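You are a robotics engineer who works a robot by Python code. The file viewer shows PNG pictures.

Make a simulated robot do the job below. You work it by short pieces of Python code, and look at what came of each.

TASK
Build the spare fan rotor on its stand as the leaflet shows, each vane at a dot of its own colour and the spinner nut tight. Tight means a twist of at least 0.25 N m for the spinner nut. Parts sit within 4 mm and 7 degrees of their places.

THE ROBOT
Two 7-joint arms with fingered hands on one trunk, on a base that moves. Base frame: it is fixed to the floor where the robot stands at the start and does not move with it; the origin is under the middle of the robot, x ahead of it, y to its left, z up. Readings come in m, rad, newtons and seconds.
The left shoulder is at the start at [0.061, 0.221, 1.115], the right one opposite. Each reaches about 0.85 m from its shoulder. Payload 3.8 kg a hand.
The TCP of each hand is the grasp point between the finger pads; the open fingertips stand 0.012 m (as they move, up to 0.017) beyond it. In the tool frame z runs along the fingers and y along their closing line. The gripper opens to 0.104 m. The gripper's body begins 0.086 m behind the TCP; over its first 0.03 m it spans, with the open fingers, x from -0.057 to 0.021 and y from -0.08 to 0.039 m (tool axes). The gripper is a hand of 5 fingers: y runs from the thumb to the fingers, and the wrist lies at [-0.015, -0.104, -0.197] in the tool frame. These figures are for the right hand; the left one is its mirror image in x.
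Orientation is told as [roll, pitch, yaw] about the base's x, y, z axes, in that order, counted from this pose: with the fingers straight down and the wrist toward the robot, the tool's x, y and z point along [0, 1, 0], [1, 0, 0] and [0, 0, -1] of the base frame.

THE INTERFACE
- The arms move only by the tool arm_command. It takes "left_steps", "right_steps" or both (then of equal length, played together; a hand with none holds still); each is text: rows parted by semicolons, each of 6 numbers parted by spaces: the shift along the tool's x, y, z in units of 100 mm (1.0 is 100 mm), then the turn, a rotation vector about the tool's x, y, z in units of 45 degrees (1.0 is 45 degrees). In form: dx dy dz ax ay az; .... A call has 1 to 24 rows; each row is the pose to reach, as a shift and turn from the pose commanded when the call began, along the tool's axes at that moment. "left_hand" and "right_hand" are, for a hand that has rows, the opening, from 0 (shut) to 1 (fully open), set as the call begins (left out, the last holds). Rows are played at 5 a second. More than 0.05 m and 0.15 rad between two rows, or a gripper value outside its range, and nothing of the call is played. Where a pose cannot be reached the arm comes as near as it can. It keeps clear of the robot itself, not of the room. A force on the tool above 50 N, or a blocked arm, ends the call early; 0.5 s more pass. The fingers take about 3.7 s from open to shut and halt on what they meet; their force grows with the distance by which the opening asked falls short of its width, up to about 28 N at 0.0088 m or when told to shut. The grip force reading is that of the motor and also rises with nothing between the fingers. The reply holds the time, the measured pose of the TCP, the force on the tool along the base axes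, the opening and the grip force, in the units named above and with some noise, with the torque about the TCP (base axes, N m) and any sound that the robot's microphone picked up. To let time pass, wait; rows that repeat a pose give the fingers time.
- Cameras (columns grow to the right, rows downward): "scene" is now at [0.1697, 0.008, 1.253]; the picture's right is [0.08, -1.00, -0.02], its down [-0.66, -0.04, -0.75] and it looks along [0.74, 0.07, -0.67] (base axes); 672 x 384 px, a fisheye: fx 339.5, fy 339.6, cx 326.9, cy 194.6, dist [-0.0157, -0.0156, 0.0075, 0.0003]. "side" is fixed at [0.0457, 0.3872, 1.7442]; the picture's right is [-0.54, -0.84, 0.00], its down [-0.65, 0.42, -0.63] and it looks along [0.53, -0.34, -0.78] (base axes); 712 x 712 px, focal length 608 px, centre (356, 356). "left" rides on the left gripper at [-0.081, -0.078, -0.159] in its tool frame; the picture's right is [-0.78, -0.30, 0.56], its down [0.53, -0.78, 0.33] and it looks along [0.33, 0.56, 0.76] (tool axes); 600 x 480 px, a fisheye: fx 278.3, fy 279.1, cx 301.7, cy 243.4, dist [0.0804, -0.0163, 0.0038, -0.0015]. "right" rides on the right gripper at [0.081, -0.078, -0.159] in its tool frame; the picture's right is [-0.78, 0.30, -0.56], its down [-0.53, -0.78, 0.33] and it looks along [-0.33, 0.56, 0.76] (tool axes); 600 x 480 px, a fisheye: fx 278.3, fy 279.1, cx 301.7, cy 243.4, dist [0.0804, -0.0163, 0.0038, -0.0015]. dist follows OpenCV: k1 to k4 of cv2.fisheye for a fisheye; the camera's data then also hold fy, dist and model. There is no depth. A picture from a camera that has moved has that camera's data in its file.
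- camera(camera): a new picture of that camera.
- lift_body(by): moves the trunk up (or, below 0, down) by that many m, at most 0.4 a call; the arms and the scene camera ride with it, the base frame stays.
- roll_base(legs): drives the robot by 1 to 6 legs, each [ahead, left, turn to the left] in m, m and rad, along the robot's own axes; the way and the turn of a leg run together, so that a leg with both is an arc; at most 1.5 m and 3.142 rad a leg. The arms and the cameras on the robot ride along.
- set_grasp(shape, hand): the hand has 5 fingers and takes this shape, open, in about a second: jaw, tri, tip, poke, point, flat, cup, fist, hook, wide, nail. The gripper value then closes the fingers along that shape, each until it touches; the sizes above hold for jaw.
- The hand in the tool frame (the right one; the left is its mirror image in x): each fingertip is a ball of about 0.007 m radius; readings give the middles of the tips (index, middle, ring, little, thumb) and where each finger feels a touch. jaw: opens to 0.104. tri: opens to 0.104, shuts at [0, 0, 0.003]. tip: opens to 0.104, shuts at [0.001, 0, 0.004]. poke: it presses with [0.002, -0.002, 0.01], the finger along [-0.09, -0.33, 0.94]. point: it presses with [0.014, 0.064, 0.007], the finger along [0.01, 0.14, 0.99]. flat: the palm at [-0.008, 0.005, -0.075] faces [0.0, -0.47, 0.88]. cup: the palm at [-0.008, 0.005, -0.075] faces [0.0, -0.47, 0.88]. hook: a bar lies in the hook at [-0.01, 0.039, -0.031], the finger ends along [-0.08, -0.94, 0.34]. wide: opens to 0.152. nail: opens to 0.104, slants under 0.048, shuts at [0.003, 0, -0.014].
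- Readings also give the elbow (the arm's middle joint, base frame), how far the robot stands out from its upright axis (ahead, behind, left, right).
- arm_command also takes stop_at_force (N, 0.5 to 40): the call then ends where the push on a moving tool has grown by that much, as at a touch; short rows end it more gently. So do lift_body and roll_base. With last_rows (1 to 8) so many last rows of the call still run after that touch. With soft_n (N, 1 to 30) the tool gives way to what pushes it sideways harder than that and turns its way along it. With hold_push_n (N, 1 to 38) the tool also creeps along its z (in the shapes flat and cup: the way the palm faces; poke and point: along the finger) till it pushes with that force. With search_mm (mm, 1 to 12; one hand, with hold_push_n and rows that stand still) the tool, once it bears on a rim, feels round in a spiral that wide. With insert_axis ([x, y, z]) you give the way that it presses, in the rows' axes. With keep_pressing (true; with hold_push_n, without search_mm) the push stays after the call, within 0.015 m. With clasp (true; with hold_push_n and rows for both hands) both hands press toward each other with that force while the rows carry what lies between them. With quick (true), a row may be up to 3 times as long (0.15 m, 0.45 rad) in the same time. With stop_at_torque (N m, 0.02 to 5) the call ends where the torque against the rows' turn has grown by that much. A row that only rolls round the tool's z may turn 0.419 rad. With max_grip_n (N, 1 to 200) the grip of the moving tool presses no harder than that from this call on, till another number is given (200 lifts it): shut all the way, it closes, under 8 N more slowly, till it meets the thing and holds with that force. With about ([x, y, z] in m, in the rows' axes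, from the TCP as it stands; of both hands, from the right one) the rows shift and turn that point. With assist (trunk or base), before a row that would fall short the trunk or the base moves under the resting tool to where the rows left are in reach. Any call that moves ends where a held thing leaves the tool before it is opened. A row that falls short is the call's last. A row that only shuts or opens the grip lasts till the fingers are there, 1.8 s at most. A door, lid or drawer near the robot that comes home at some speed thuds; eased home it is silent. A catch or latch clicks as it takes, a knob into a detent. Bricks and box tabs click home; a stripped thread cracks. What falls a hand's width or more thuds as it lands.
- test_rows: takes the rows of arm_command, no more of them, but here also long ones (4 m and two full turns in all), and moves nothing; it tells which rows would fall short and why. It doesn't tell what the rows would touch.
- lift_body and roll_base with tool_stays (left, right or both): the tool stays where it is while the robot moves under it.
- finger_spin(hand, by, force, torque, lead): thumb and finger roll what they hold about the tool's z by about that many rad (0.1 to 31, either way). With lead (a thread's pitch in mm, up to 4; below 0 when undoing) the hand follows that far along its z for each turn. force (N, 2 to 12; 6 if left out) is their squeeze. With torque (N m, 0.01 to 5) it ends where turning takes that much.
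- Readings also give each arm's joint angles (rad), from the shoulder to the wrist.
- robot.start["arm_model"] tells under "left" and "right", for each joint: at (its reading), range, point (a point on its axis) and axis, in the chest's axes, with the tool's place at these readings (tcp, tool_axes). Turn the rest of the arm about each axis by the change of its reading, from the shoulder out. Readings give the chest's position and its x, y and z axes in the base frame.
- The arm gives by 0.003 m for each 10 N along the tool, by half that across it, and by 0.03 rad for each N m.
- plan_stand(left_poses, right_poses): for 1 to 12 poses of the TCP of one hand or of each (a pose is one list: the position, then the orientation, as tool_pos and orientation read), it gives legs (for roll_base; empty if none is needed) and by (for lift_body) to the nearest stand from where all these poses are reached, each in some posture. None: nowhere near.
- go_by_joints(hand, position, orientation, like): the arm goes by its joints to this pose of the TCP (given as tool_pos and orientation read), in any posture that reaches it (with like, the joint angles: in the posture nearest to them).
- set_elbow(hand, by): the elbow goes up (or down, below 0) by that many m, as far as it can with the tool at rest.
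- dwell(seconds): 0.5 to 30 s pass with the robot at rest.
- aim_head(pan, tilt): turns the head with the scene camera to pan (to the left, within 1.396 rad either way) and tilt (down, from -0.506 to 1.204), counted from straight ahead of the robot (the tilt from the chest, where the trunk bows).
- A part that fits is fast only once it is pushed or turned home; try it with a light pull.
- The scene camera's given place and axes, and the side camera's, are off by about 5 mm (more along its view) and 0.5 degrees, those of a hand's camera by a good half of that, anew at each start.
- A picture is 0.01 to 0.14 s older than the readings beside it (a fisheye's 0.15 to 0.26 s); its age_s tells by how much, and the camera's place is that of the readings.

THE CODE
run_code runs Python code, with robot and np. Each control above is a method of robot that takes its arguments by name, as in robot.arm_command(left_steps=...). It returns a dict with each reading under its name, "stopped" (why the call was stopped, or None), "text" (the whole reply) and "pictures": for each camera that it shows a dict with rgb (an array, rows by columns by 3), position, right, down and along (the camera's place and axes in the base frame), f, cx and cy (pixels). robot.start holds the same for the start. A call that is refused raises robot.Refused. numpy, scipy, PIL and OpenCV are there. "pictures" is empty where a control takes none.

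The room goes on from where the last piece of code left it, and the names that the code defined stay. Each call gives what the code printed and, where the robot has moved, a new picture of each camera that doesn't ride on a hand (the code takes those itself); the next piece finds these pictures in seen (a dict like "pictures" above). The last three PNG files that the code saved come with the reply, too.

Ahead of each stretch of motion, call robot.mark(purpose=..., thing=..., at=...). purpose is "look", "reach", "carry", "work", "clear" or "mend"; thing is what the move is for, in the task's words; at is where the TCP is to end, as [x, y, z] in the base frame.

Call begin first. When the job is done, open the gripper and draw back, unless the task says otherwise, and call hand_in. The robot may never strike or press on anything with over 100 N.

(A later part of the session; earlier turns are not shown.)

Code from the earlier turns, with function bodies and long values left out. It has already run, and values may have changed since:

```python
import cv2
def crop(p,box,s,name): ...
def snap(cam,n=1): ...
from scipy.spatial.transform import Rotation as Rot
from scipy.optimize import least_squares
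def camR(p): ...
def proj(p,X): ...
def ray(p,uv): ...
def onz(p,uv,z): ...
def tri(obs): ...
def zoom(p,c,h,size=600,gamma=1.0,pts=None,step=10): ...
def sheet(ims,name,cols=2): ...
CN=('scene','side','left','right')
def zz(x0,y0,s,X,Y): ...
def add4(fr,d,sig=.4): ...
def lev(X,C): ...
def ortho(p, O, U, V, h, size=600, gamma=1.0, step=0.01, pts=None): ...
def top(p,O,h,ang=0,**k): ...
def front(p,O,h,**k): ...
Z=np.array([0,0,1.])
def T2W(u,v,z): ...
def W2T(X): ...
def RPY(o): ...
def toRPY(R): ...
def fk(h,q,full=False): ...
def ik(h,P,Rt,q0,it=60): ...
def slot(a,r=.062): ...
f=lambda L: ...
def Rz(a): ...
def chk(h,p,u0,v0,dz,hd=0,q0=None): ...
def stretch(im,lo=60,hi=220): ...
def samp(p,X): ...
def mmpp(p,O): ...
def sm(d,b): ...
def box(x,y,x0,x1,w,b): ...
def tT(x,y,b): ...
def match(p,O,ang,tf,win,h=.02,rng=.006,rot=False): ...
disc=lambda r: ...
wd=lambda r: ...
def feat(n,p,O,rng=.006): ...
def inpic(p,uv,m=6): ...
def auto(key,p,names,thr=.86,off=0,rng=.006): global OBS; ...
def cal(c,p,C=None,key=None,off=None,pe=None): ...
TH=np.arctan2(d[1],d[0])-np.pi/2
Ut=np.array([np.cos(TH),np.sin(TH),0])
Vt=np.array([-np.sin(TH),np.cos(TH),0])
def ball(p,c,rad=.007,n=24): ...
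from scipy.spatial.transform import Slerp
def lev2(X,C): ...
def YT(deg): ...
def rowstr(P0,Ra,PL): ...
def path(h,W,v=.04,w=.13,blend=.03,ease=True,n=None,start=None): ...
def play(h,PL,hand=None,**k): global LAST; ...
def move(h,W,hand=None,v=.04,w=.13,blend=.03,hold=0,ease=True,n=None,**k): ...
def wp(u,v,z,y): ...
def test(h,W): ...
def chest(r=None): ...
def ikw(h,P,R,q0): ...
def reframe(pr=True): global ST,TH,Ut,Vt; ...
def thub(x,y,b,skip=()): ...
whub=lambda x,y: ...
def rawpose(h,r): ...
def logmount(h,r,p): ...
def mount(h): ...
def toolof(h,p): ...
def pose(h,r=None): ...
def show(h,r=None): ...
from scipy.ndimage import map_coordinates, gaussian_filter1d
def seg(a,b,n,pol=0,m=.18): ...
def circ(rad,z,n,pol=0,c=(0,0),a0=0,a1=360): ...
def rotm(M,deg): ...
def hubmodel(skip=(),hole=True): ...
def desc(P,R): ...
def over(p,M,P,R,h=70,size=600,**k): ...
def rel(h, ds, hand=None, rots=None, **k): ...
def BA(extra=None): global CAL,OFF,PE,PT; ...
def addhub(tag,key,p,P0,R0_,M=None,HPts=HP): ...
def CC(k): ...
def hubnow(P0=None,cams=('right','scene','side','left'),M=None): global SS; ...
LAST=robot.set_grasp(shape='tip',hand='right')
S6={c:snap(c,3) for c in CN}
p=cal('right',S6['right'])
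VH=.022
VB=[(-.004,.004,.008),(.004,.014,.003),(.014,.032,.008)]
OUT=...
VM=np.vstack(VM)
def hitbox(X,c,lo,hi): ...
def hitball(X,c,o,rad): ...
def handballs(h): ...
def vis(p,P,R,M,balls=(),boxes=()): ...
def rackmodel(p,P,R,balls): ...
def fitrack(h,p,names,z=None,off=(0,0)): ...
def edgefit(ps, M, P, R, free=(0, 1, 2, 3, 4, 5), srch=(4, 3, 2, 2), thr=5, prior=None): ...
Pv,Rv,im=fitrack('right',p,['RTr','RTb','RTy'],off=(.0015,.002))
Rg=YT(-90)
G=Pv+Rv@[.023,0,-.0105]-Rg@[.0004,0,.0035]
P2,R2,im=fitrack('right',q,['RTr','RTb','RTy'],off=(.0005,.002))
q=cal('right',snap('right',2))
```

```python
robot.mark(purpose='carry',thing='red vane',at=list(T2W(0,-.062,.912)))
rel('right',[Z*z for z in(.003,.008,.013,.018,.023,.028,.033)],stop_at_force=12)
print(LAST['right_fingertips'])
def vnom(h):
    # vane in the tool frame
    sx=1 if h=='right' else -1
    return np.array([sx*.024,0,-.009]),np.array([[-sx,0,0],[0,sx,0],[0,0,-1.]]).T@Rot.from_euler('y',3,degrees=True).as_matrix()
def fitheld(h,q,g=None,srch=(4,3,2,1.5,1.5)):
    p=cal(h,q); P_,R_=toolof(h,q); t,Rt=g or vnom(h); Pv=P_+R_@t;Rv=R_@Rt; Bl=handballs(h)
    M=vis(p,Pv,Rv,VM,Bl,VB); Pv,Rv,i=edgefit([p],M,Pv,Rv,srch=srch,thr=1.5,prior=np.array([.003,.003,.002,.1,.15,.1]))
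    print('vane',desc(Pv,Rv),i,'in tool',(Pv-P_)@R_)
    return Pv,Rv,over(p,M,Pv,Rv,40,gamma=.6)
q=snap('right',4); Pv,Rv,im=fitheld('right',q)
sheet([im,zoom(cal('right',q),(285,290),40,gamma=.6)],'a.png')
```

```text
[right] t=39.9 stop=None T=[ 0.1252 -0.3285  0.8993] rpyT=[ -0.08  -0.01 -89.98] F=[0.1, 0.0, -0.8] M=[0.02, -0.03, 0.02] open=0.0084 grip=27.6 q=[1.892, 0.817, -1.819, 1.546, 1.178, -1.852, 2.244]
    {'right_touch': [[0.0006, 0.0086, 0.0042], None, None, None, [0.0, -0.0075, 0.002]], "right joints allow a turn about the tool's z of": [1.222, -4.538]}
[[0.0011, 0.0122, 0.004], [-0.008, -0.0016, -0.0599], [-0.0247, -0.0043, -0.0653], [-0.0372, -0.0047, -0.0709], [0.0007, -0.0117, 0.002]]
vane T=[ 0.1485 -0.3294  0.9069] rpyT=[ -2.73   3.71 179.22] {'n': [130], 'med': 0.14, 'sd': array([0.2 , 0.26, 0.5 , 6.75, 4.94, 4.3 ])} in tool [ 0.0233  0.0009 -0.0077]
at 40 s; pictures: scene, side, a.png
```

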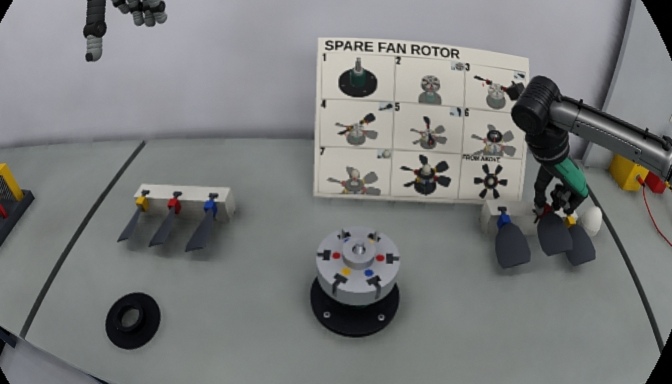

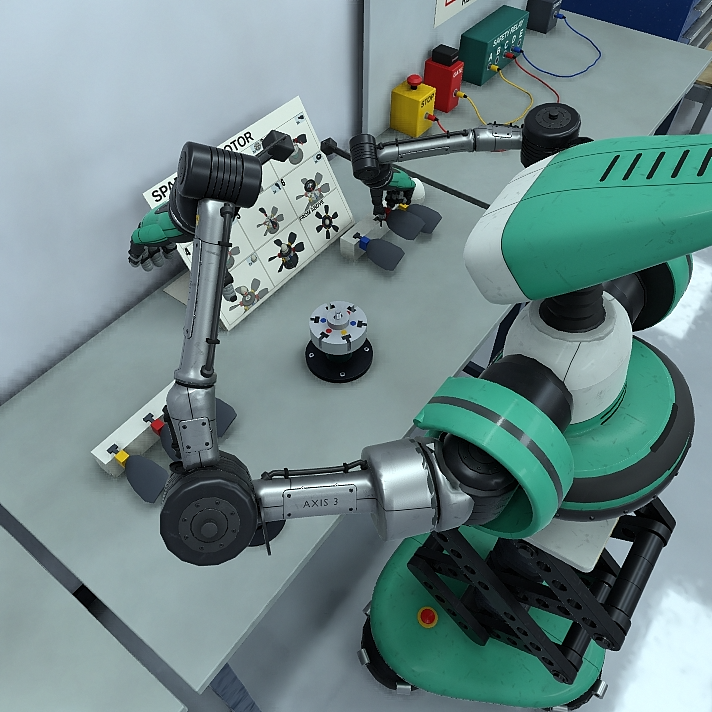

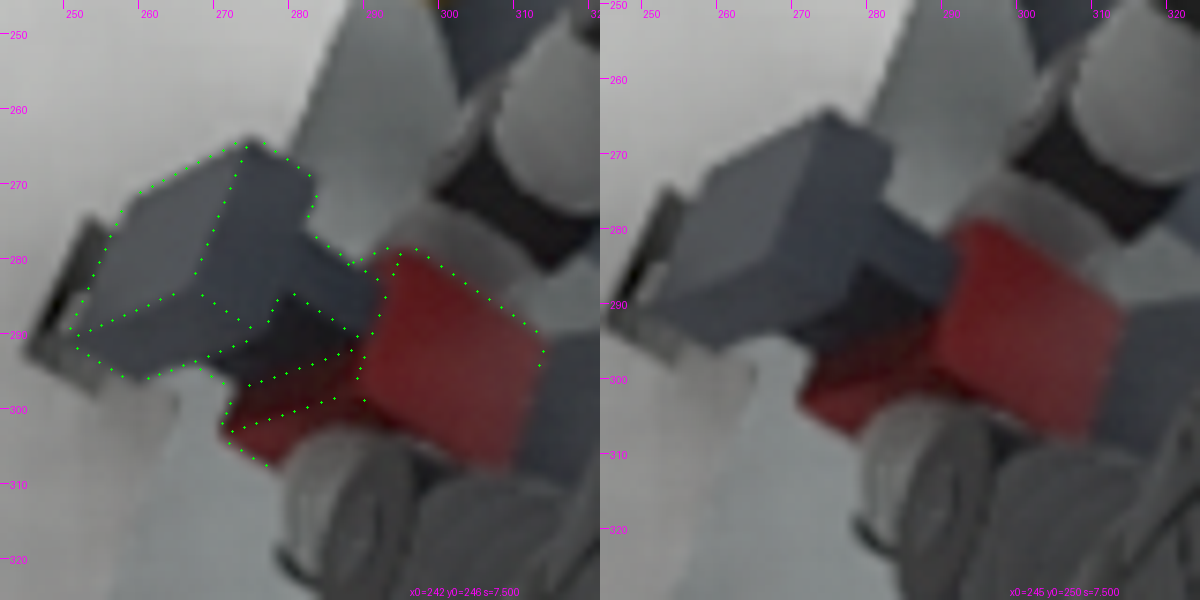

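```python
def ingrip(h,Pv,Rv,q=None):
    P_,R_=toolof(h,q) if q else pose(h); return (Pv-P_)@R_,R_.T@Rv
def toolfor(g,Pv,Rv): R_=Rv@g[1].T; return Pv-R_@g[0],R_
def slotpose(hub,k,dz):
    R=hub[1]@Rz(np.radians(60*k)); return hub[0]+R@[.039,0,0]+Z*dz,R
HUB={'right':(T2W(-.0013,-.0001,.9208),Rz(TH+np.radians(89.54))),'left':(T2W(-.001,.0005,.920),Rz(TH+np.radians(89.54)))}
g=ingrip('right',Pv,Rv,q); Hp,Hr=toolfor(g,*slotpose(HUB['right'],3,VH+.009))
P_,R_=pose('right')
def slerp(Ra,Rb,t): return Slerp([0,1],Rot.from_matrix([Ra,Rb]))(t).as_matrix()
move('right',[(P_+Z*.04-Ut*.015+Vt*.015,slerp(R_,Hr,.08)),(Hp+Z*.02-Vt*.015,Hr),(Hp,Hr)],v=.035,w=.13,blend=.025,hold=2)
FILLED=[]
def look(h,k,g):
    q=snap(h,4); p=cal(h,q); Pv,Rv,im=fitheld(h,q,g)
    hub=HUB[h]; M=vis(p,*hub,hubmodel(skip=FILLED,hole=False),handballs(h)+[(hub[0]+Z*.006,.02)]+[(Pv+Rv@[x,0,z],.011) for x in(0,.01,.02,.03) for z in(-.004,-.018)])
    Ph,Rh,i=edgefit([p],M,*hub,(0,1,2,5),srch=(5,3,2,2),thr=3); print('hub',desc(Ph,Rh),i); HUB[h]=(Ph,Rh)
    Ps,Rs=slotpose((Ph,Rh),k,0); print('vane top in slot frame',np.round((Pv-Ps)@Rs*1e3,2),'bottom',np.round((Pv+Rv@[0,0,-VH]-Ps)@Rs*1e3,2),'rot',np.round(np.degrees(Rot.from_matrix(Rs.T@Rv).as_rotvec()),2))
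    sheet([im,over(p,M,Ph,Rh,85,gamma=.8)],'a.png')
    return ingrip(h,Pv,Rv,q)
g=look('right',3,g)
```

```text
[right] t=43.4 stop=None T=[ 0.0006 -0.0621  0.9433] rpyT=[-4.03 -2.8  -0.  ] F=[0.6, 0.5, 0.0] M=[-0.01, -0.02, -0.03] open=0.0084 grip=28.2 q=[2.023, 0.712, -1.745, 2.313, 1.035, -1.525, 1.616]
    {'left_mean force': [0.02, -0.23, 0.11], 'right_mean force': [-0.33, 0.37, -0.3], 'right_touch': [[0.0016, 0.008, 0.0039], None, None, None, [-0.0008, -0.0069, 0.001]], "right joints allow a turn about the tool's z of": [1.571, -4.189]}
vane T=[ 0.0012 -0.0384  0.9493] rpyT=[ -0.12  -0.   -90.54] {'n': [126], 'med': 0.17, 'sd': array([0.26, 0.23, 0.45, 5.86, 5.4 , 4.32])} in tool [ 0.0232  0.0009 -0.0076]
hub T=[-0.0004  0.0001  0.9189] rpyT=[ 0.    0.   89.38] {'n': [210], 'med': 0.14, 'sd': array([0.06, 0.03, 0.12, 0.83])}
vane top in slot frame [-0.5   2.06 30.35] bottom [-0.5   2.01  8.35] rot [-0.12 -0.    0.08]
at 43 s; pictures: scene, side, a.png
```

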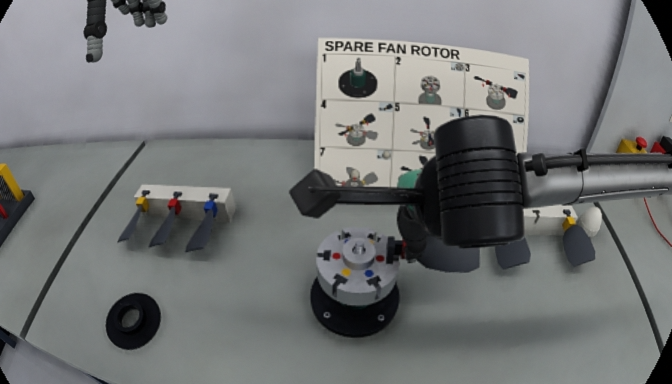

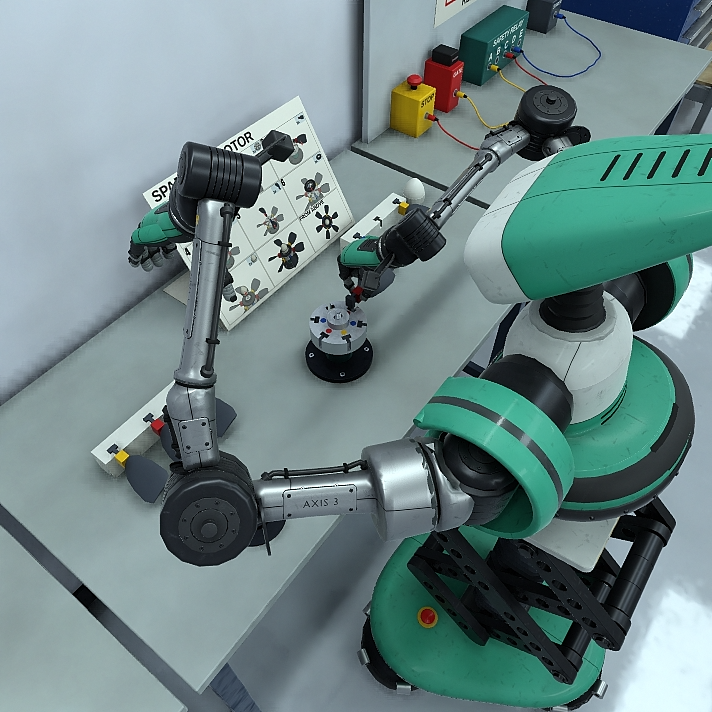

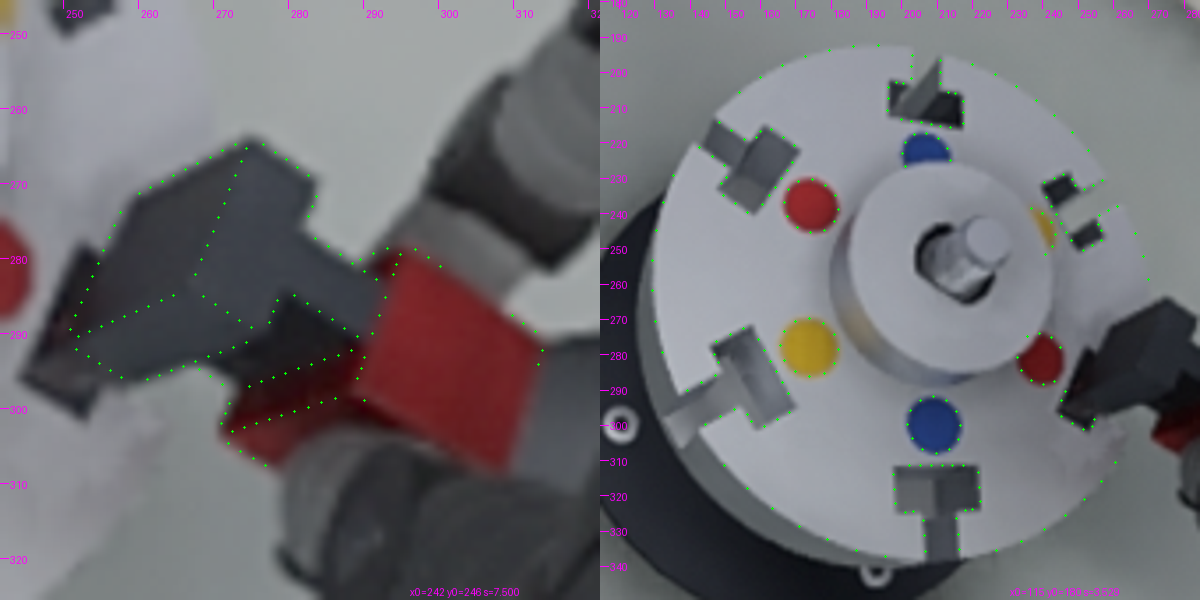

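```python
Hp,Hr=toolfor(g,*slotpose(HUB['right'],3,VH+.003))
move('right',[(Hp,Hr)],n=2,ease=False,hold=1)
g=look('right',3,g)
def cross(h,k,g,cams):
    P_,R_=pose(h); Pv=P_+R_@g[0];Rv=R_@g[1]; ims=[]
    for c in cams:
        p=cal(c,snap(c,4)); Bl=handballs(h)
        Ph,Rh,i=edgefit([p],vis(p,*HUB[h],hubmodel(skip=FILLED,hole=False),Bl+[(HUB[h][0]+Z*.006,.02)]),*HUB[h],(0,1),srch=(3,2,2))
        M=vis(p,Pv,Rv,VM,Bl,VB); P2,R2,j=edgefit([p],M,Pv+Ph-HUB[h][0],Rv,(0,1),srch=(1.5,1.5),thr=3)
        Ps,Rs=slotpose((Ph,Rh),k,0); print(c,np.round((P2-Ps)@Rs*1e3,2),j['n'],j['med'],'view',np.round(((Ps-p['position'])@Rs)[:2]/(p['position'][2]-Ps[2]),2)); ims.append(over(p,M,P2,R2,25))
    sheet(ims,'b.png')
cross('right',3,g,('scene','left','side'))
```

```text
[right] t=44.3 stop=None T=[-0.0027 -0.0619  0.9398] rpyT=[-3.93 -2.8  -0.03] F=[-0.2, 0.2, -0.4] M=[0.01, 0.03, 0.02] open=0.0084 grip=27.6 q=[2.014, 0.712, -1.752, 2.323, 1.021, -1.527, 1.628]
    {'right_touch': [[0.0005, 0.0086, 0.0036], None, None, None, [-0.0001, -0.0066, 0.0016]], "right joints allow a turn about the tool's z of": [1.571, -4.363]}
vane T=[-0.0025 -0.0378  0.9466] rpyT=[ -0.25   0.56 -90.32] {'n': [126], 'med': 0.19, 'sd': array([0.32, 0.26, 0.53, 5.67, 5.03, 4.91])} in tool [ 0.0235  0.0005 -0.0084]
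hub T=[-0.0007  0.0005  0.9202] rpyT=[ 0.    0.   89.49] {'n': [201], 'med': 0.13, 'sd': array([0.06, 0.03, 0.11, 0.79])}
vane top in slot frame [-0.7  -1.43 26.45] bottom [-0.91 -1.53  4.45] rot [-0.25  0.56  0.19]
scene [-0.97 -1.69 26.45] [102] 0.39 view [0.14 0.78]
left [-1.11 -1.26 26.45] [133] 0.23 view [0.45 0.11]
side [-0.76 -1.46 26.45] [122] 0.13 view [0.73 0.57]
at 44 s; pictures: scene, side, a.png, b.png
```

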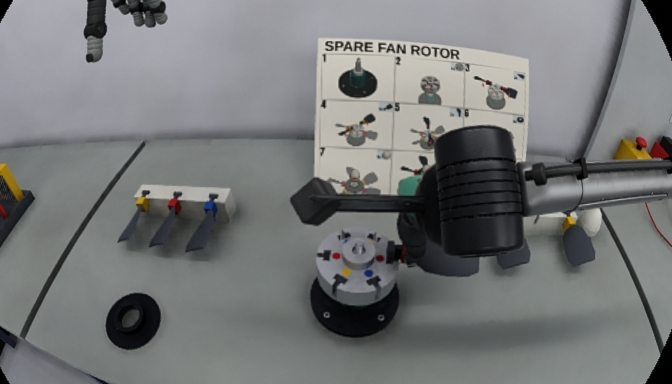

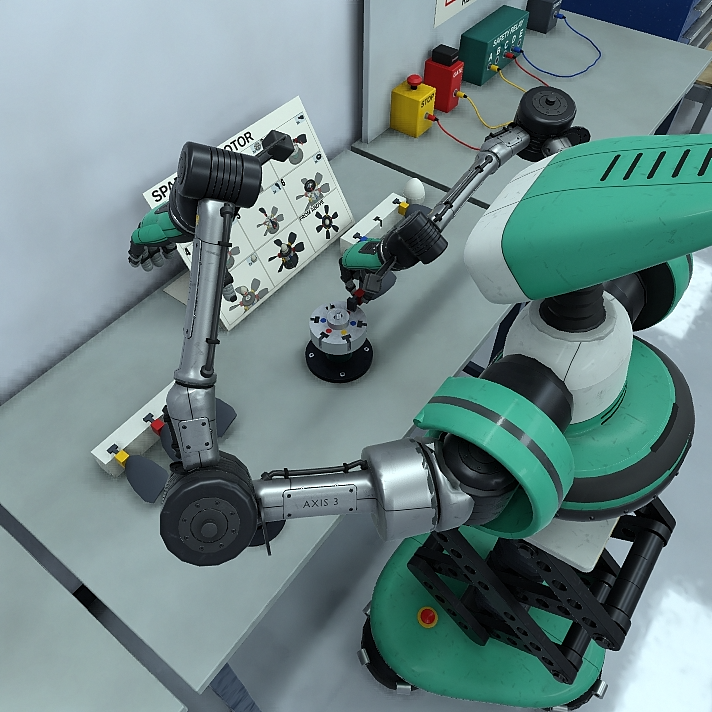

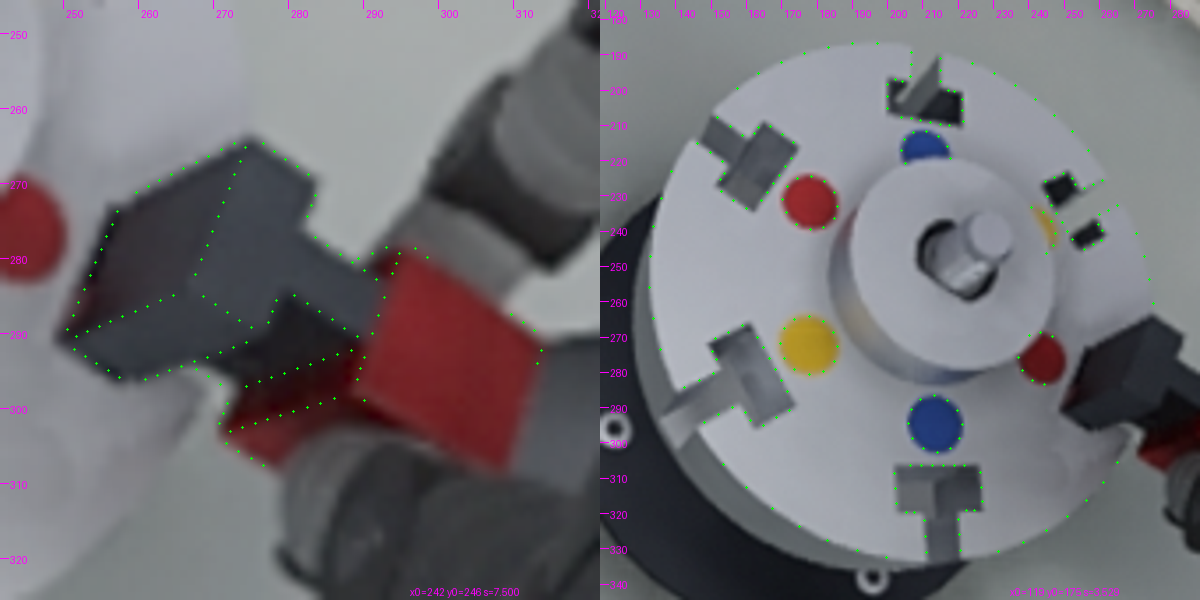

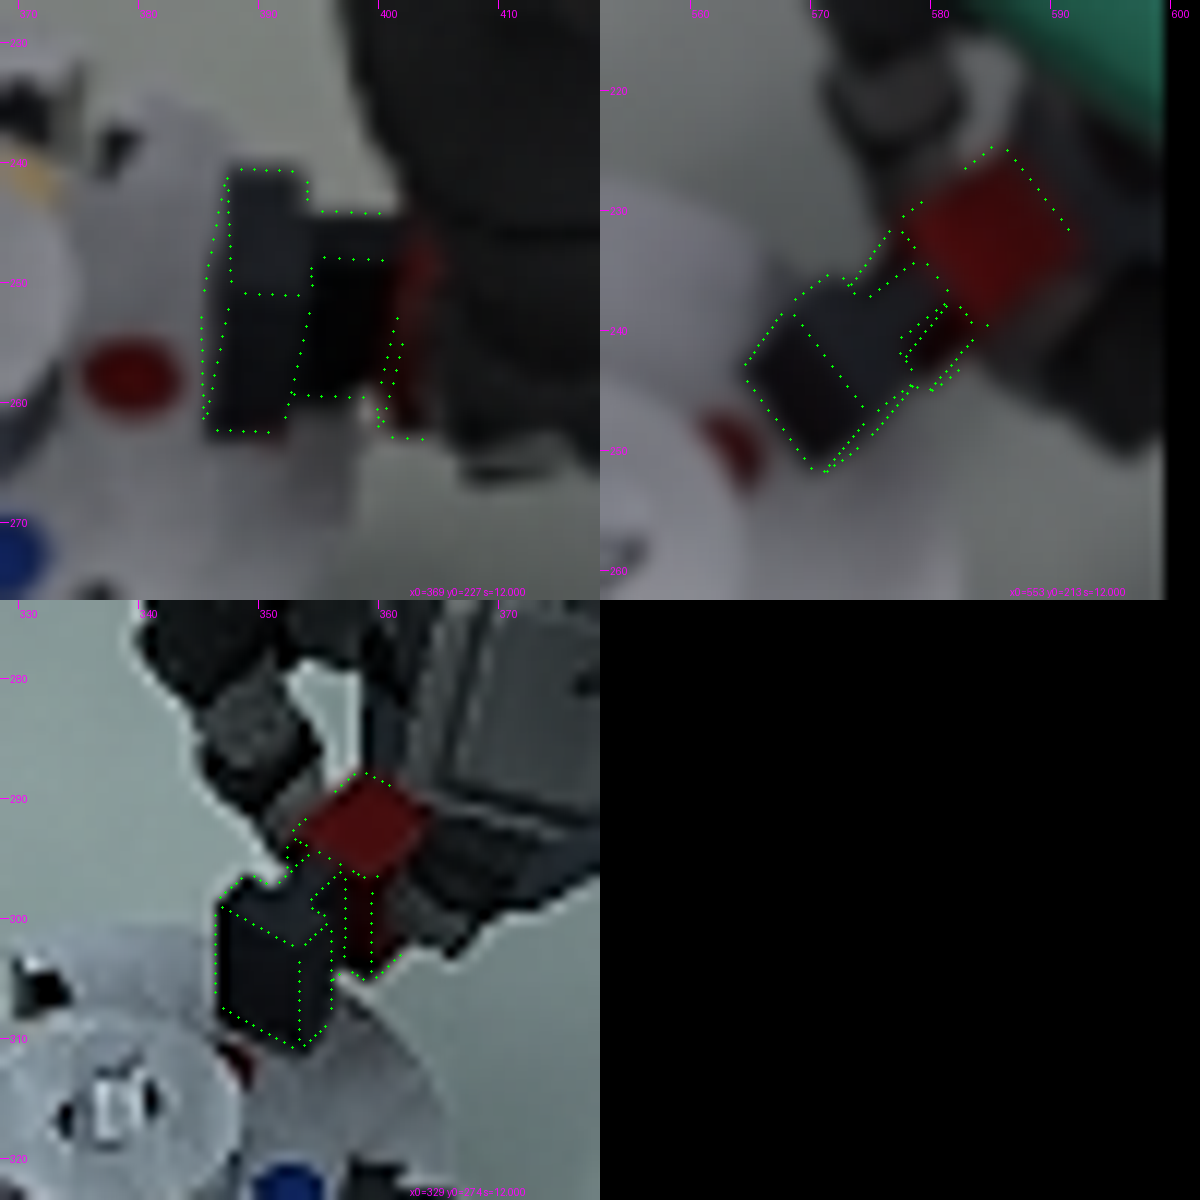

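```python
for i in range(2):
    LAST=robot.dwell(seconds=.5); show('right'); print(LAST['chest position'],snap('scene')['position'],snap('left')['position'])
g1=look('right',3,g)
```

```text
[right] t=44.8 stop=None T=[-0.0025 -0.0618  0.9394] rpyT=[-3.94 -2.78 -0.02] F=[0.3, 0.0, -1.1] M=[0.03, 0.01, 0.0] open=0.0084 grip=27.6 q=[2.014, 0.712, -1.752, 2.323, 1.019, -1.525, 1.628]
    {'left_mean force': [-0.29, 0.14, -0.32], 'right_mean force': [-0.17, 0.4, -0.6], 'right_touch': [[0.0006, 0.0081, 0.0039], None, None, None, [-0.0004, -0.0069, 0.0017]]}
[0.29, -0.1292, 1.122] [ 0.4268 -0.0717  1.254 ] [0.584  0.1443 1.3605]
[right] t=45.3 stop=None T=[-0.0025 -0.0618  0.9394] rpyT=[-3.94 -2.79 -0.01] F=[0.1, 0.0, -0.5] M=[-0.01, 0.0, 0.0] open=0.0084 grip=28.0 q=[2.014, 0.712, -1.752, 2.323, 1.019, -1.525, 1.628]
    {'left_mean force': [0.21, 0.13, 0.12], 'right_mean force': [0.25, 0.12, 0.0], 'right_touch': [[0.0008, 0.0082, 0.0034], None, None, None, [-0.0004, -0.007, 0.0022]]}
[0.29, -0.1292, 1.122] [ 0.4268 -0.0717  1.254 ] [0.584  0.1443 1.3605]
vane T=[-0.0025 -0.0376  0.9466] rpyT=[ -0.33   0.89 -90.1 ] {'n': [127], 'med': 0.18, 'sd': array([0.34, 0.28, 0.58, 5.86, 5.46, 5.04])} in tool [ 0.0236  0.0003 -0.0088]
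hub T=[-0.0008  0.0005  0.9204] rpyT=[ 0.   0.  89.5] {'n': [200], 'med': 0.14, 'sd': array([0.06, 0.03, 0.11, 0.87])}
vane top in slot frame [-0.88 -1.39 26.19] bottom [-1.22 -1.52  4.19] rot [-0.33  0.88  0.41]
at 45 s; pictures: scene, side, a.png
```

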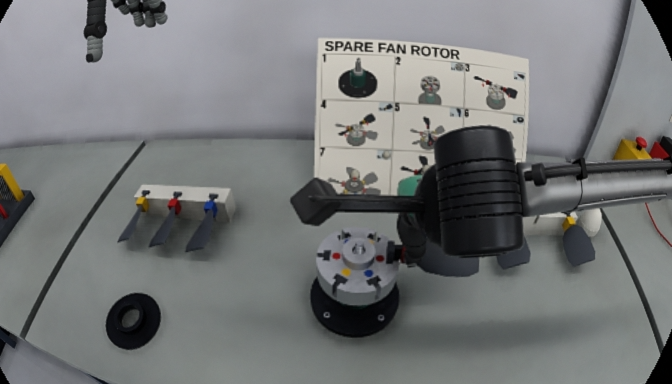

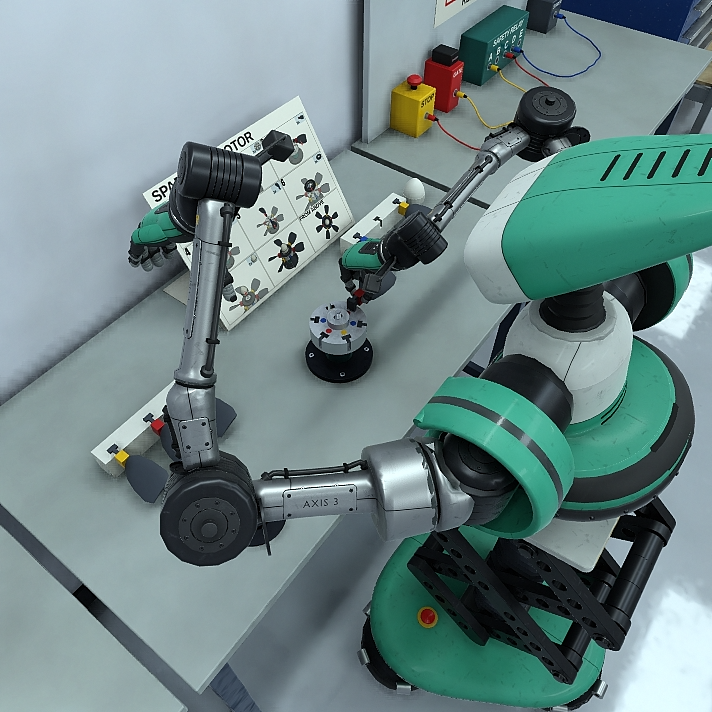

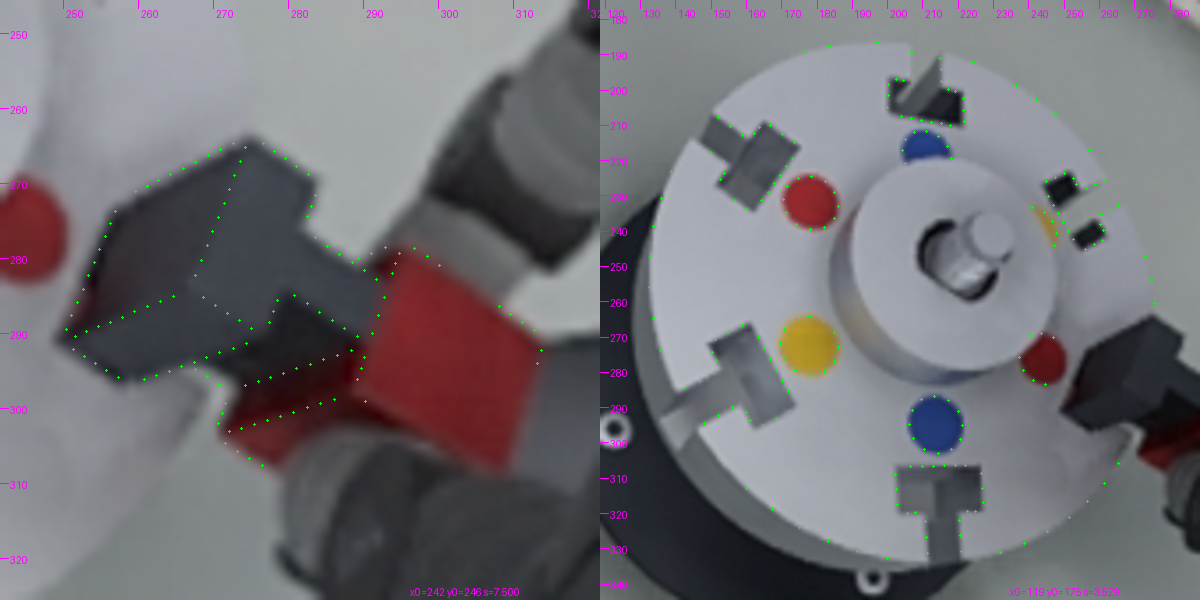

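```python
Ps,Rs=slotpose(HUB['right'],3,0); d=Rs@[.00065,.00075,0]
zs=[.0005,.0013,.0025,.0037,.005,.007,.010,.013,.016,.019,.0215,.023,.0245,.026]
rel('right',[d-Z*z for z in zs],stop_at_force=4)
g=(np.array([.0232,.0009,-.0076]),g[1])
def inslot(h,k,g):
    q=snap(h,4); p=cal(h,q); P_,R_=toolof(h,q); Pv=P_+R_@g[0];Rv=R_@g[1]; Bl=handballs(h); hub=HUB[h]
    M=vis(p,*hub,hubmodel(skip=FILLED+[k],hole=False),Bl+[(hub[0]+Z*.006,.02)]+[(Pv+Rv@[x,0,z],.011) for x in(0,.01,.02,.03) for z in(-.004,)])
    Ph,Rh,i=edgefit([p],M,*hub,(0,1,2,5),srch=(5,3,2,2),thr=3); print('hub',desc(Ph,Rh),i['n'],i['med'])
    Ps,Rs=slotpose((Ph,Rh),k,0); print('by grip',np.round((Pv-Ps)@Rs*1e3,2))
    hgt=(Pv-Ps)[2]
    Mv=rackmodel(p,Pv,Rv,Bl) if hgt<.007 else vis(p,Pv,Rv,VM[VM[:,2]>-hgt+.003],Bl,VB)
    P2,R2,i=edgefit([p],Mv,Pv,Rv,srch=(3,2,1.5),thr=1.5,prior=np.array([.002,.001,.001,.05,.1,.05]))
    print('by picture',np.round((P2-Ps)@Rs*1e3,2),np.round(np.degrees(Rot.from_matrix(Rs.T@R2).as_rotvec()),2),i['n'],i['med'])
    ps=cal('scene',snap('scene',3))
    sheet([over(p,Mv,P2,R2,45,gamma=.6),zoom(ps,proj(ps,Ps),35,gamma=.7)],'a.png')
    return hgt
inslot('right',3,g)
```

```text
[right] t=48.5 stop=None T=[-0.0018 -0.0619  0.9131] rpyT=[-4.02 -2.78  0.05] F=[0.4, -0.3, 0.1] M=[0.02, -0.01, -0.01] open=0.0085 grip=28.0 q=[1.963, 0.707, -1.796, 2.321, 0.939, -1.508, 1.656]
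    {'right_touch': [[0.0004, 0.0081, 0.0044], None, None, None, [-0.0003, -0.0083, 0.0012]], "right joints allow a turn about the tool's z of": [2.094, -4.363]}
hub T=[-0.0017  0.0006  0.9191] rpyT=[ 0.    0.   89.54] [196] 0.15
by grip [-0.16  0.81 -0.04]
by picture [ 0.25  0.83 -0.14] [-0.23  0.46  0.05] [34] 0.11
at 49 s; pictures: scene, side, a.png
```

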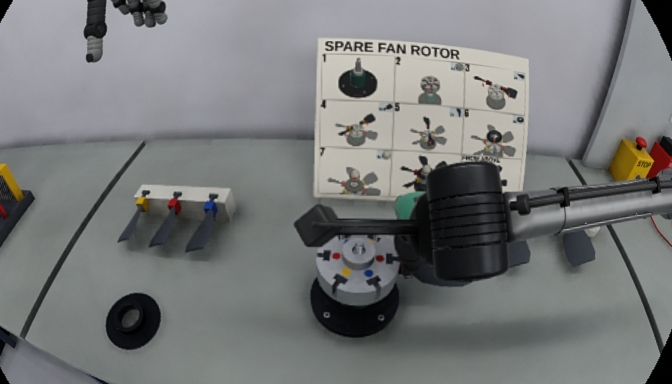

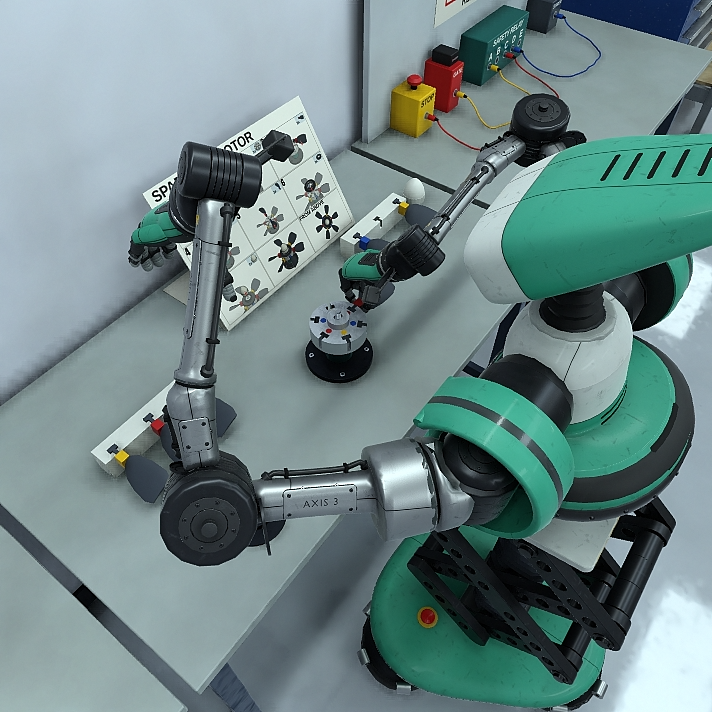

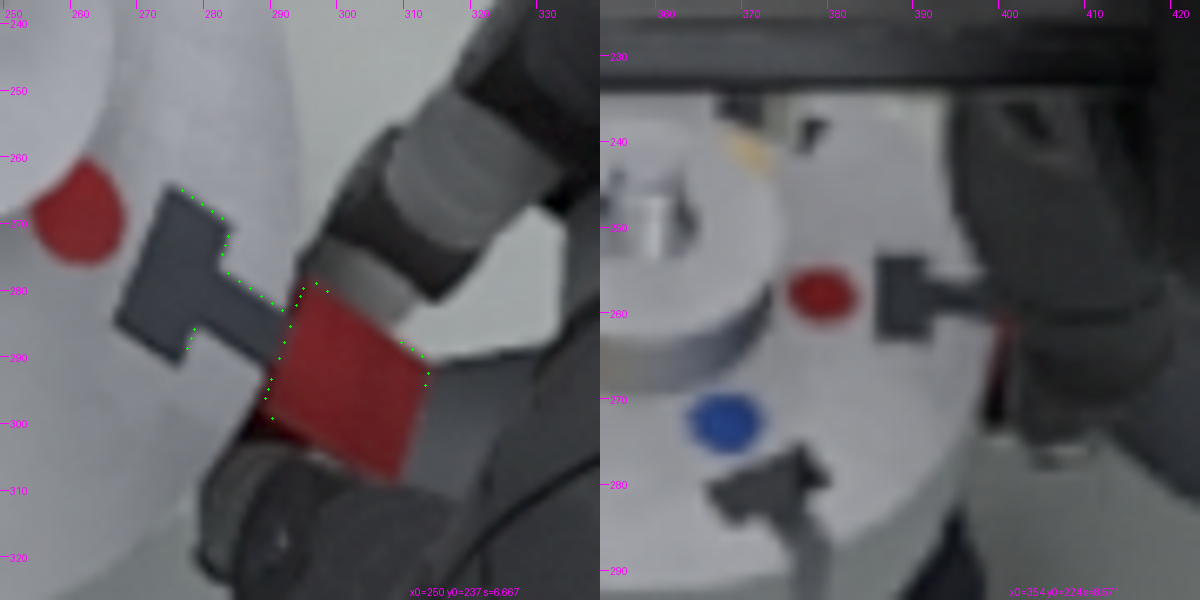

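```python
rel('right',[-Z*z for z in(.001,.002,.003,.004,.005)],stop_at_force=4)
inslot('right',3,g)
```

```text
[right] t=50.2 stop=stopped in row 5 (right hand): the force on the tool changed by as much as was asked; the commanded pose now lies on the row's line, as far along as the tool got T=[-0.0014 -0.0613  0.9109] rpyT=[-3.94 -2.75 -0.  ] F=[-0.2, -0.4, 2.2] M=[0.0, 0.02, 0.0] open=0.0086 grip=28.4 q=[1.958, 0.707, -1.798, 2.32, 0.932, -1.504, 1.656]
    {'right_touch': [[0.0006, 0.0076, 0.0038], None, None, None, [-0.0003, -0.0076, 0.0022]], "right joints allow a turn about the tool's z of": [2.094, -4.363], 'stopped in row 5 (right hand)': "the force on the tool changed by as much as was asked; the commanded pose now lies on the row's line, as far along as the tool got"}
hub T=[-0.0011  0.0012  0.9193] rpyT=[ 0.    0.   89.54] [195] 0.17
by grip [-0.11  0.59 -2.45]
by picture [ 1.43  1.79 -2.14] [-2.35  2.22 -0.95] [34] 0.1
at 50 s; pictures: scene, side, a.png
```

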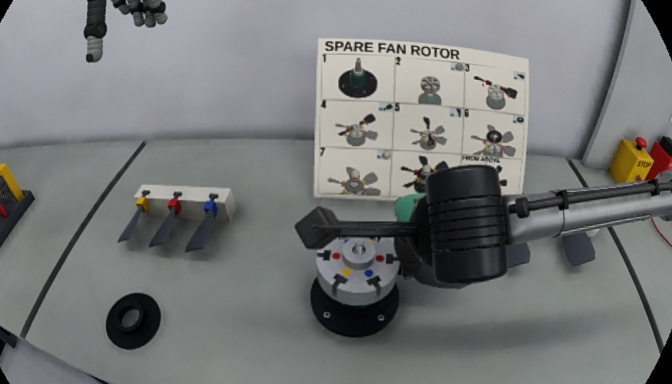

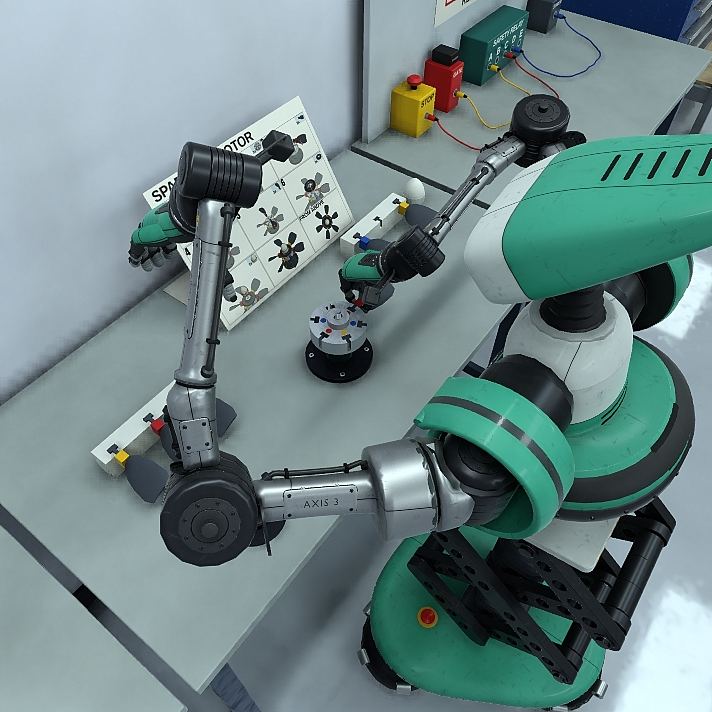

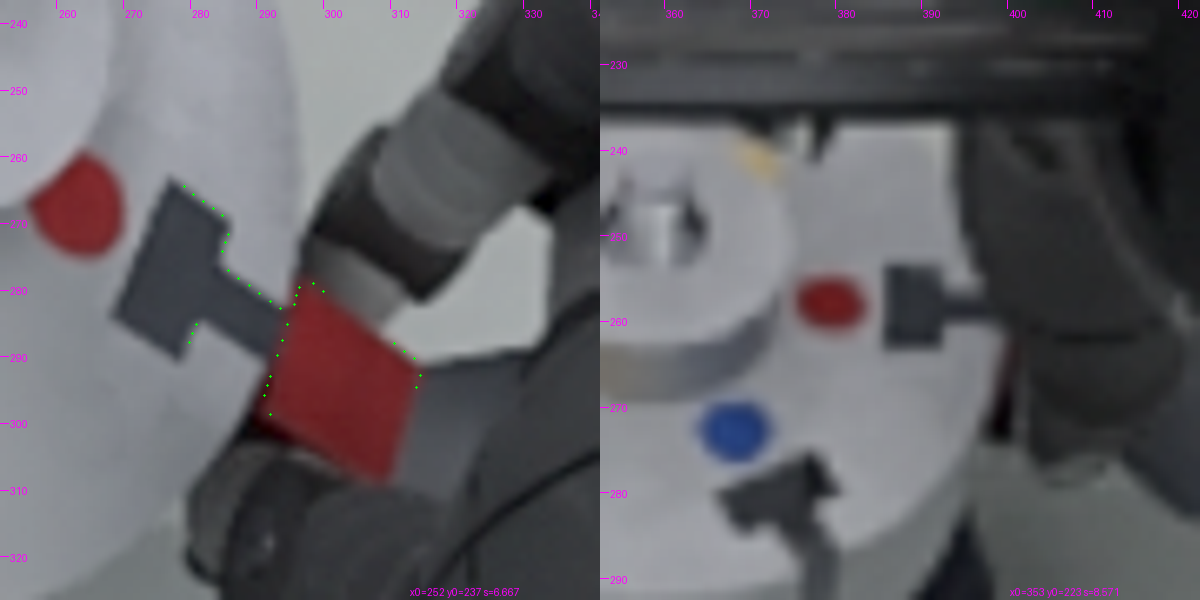

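```python
def play2(PLs,hands={},**k):
    global LAST
    n=max(len(v) for v in PLs.values()); a={}
    for h,PL in PLs.items():
        a[h+'_steps']=rowstr(*pose(h),PL+[PL[-1]]*(n-len(PL)))
        if h in hands: a[h+'_hand']=float(hands[h])
    LAST=robot.arm_command(**a,**k)
    for h in PLs: show(h)
def test2(PLs):
    n=max(len(v) for v in PLs.values())
    t=robot.test_rows(**{h+'_steps':rowstr(*pose(h),PL+[PL[-1]]*(n-len(PL))) for h,PL in PLs.items()})['text']; print(n,[l for l in t.split('\n') if 'fingertips' not in l]); return 'every row is in reach' in t
def show(h,r=None):
    r=r or LAST
    P,R=pose(h); o=np.degrees(toRPY(Rz(-TH)@R))
    print(f"[{h}] t={r['t']} stop={r['stopped']} T={W2T(P)} rpyT={np.round(o,2)} F={r[h+'_force']} M={r[h+'_ft_torque']} open={r[h+'_opening']} grip={r[h+'_finger_force']} q={r[h+'_joint angles']}")
    o='left' if h=='right' else 'right'
    ex={k:v for k,v in r.items() if k not in robot.start and not k.startswith(o) and not k.startswith('stopped') and 'allow' not in k}
    if ex: print('   ',ex)
def settle(h):
    global LAST
    LAST=robot.dwell(seconds=.5); show(h)
robot.mark(purpose='clear',thing='red vane',at=list(pose('right')[0]+Z*.04))
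rel('right',[[0,0,0]],hand=.32); print(LAST['right_fingertips'])
robot.mark(purpose='reach',thing='second red vane',at=list(T2W(.127,.331,.866)))
LAST=robot.set_grasp(shape='tip',hand='left')
P_,R_=pose('right')
PR=path('right',[(P_+Z*.045,R_),wp(.11,-.37,.945,-82),wp(.127,-.4035,.912,-90),wp(.127,-.4035,.89,-90)],v=.03,blend=.02)
PLf=path('left',[wp(.12,.325,.96,85),wp(.127,.331,.915,90),wp(.127,.331,.89,90)],v=.03,blend=.02,n=len(PR))
if 'right_touch' not in LAST and test2({'right':PR,'left':PLf}):
    play2({'right':PR,'left':PLf},{'left':.32}); settle('left'); show('right')
    p=cal('left',snap('left',4)); Pv,Rv,im=fitrack('left',p,['LTr','LTb','LTy'])
    p=cal('right',snap('right',4)); Pv2,Rv2,im2=fitrack('right',p,['RTy','RTb'],off=(.0005,.002))
    ps=cal('scene',snap('scene',4)); Ps,Rs=slotpose((T2W(-.0006,.0004,.919),Rz(TH+np.radians(89.54))),2,0)
    sheet([im,im2,zoom(ps,proj(ps,T2W(0,-.04,.92)),90),ortho(ps,Ps+Rs@[.013,0,-.01],Rs[:,1],Z,.025,step=.005)],'a.png')
```

```text
[right] t=51.7 stop=None T=[-0.0009 -0.0621  0.9103] rpyT=[-4.   -2.81  0.1 ] F=[-0.2, 0.2, -0.1] M=[0.02, 0.0, 0.0] open=0.0333 grip=0.0 q=[1.957, 0.705, -1.799, 2.321, 0.93, -1.506, 1.658]
    {'right_mean force': [0.12, -0.04, 1.12]}
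[[-0.0005, 0.0244, 0.0039], [-0.0091, -0.0038, -0.0487], [-0.0244, -0.0072, -0.0562], [-0.036, -0.0075, -0.0617], [0.0004, -0.0257, 0.0039]]
17 ['every row is in reach']
[right] t=56.5 stop=None T=[ 0.1261 -0.4027  0.8886] rpyT=[  0.04   0.27 -89.65] F=[-0.8, 0.2, 0.2] M=[0.01, 0.02, 0.0] open=0.032 grip=0.0 q=[1.857, 0.958, -1.801, 1.511, 1.091, -1.766, 2.091]
[left] t=56.5 stop=None T=[0.1305 0.3316 0.8904] rpyT=[ 0.25  0.19 89.79] F=[-0.3, 0.8, -1.2] M=[0.0, 0.01, -0.03] open=0.0316 grip=0.0 q=[1.838, 0.808, -1.773, 1.522, 1.145, -1.852, 2.231]
[left] t=57.0 stop=None T=[0.1298 0.3311 0.8902] rpyT=[ 0.2   0.15 89.84] F=[-0.2, -0.3, 0.7] M=[-0.04, -0.01, -0.07] open=0.0316 grip=0.1 q=[1.836, 0.81, -1.772, 1.525, 1.143, -1.852, 2.232]
    {'left_mean force': [-0.01, 0.08, -0.17]}
[right] t=57.0 stop=None T=[ 0.1261 -0.4026  0.8886] rpyT=[  0.06   0.27 -89.62] F=[-0.6, -0.7, -0.6] M=[0.02, 0.0, -0.01] open=0.032 grip=0.0 q=[1.857, 0.958, -1.801, 1.511, 1.091, -1.766, 2.091]
    {'right_mean force': [0.12, -0.03, -0.12]}
LTr T=[0.1498 0.3327 0.8739] rpyT=[ -0.     3.45 179.94] {'n': [159], 'med': 0.15, 'sd': array([0.07, 0.05, 0.13, 5.35, 0.74])}
RTy T=[ 0.1489 -0.4054  0.8677] rpyT=[ -0.01   1.08 178.75] {'n': [57], 'med': 0.19, 'sd': array([ 0.59,  0.78,  1.67, 18.59, 10.75])}
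at 57 s; pictures: scene, side, a.png
```

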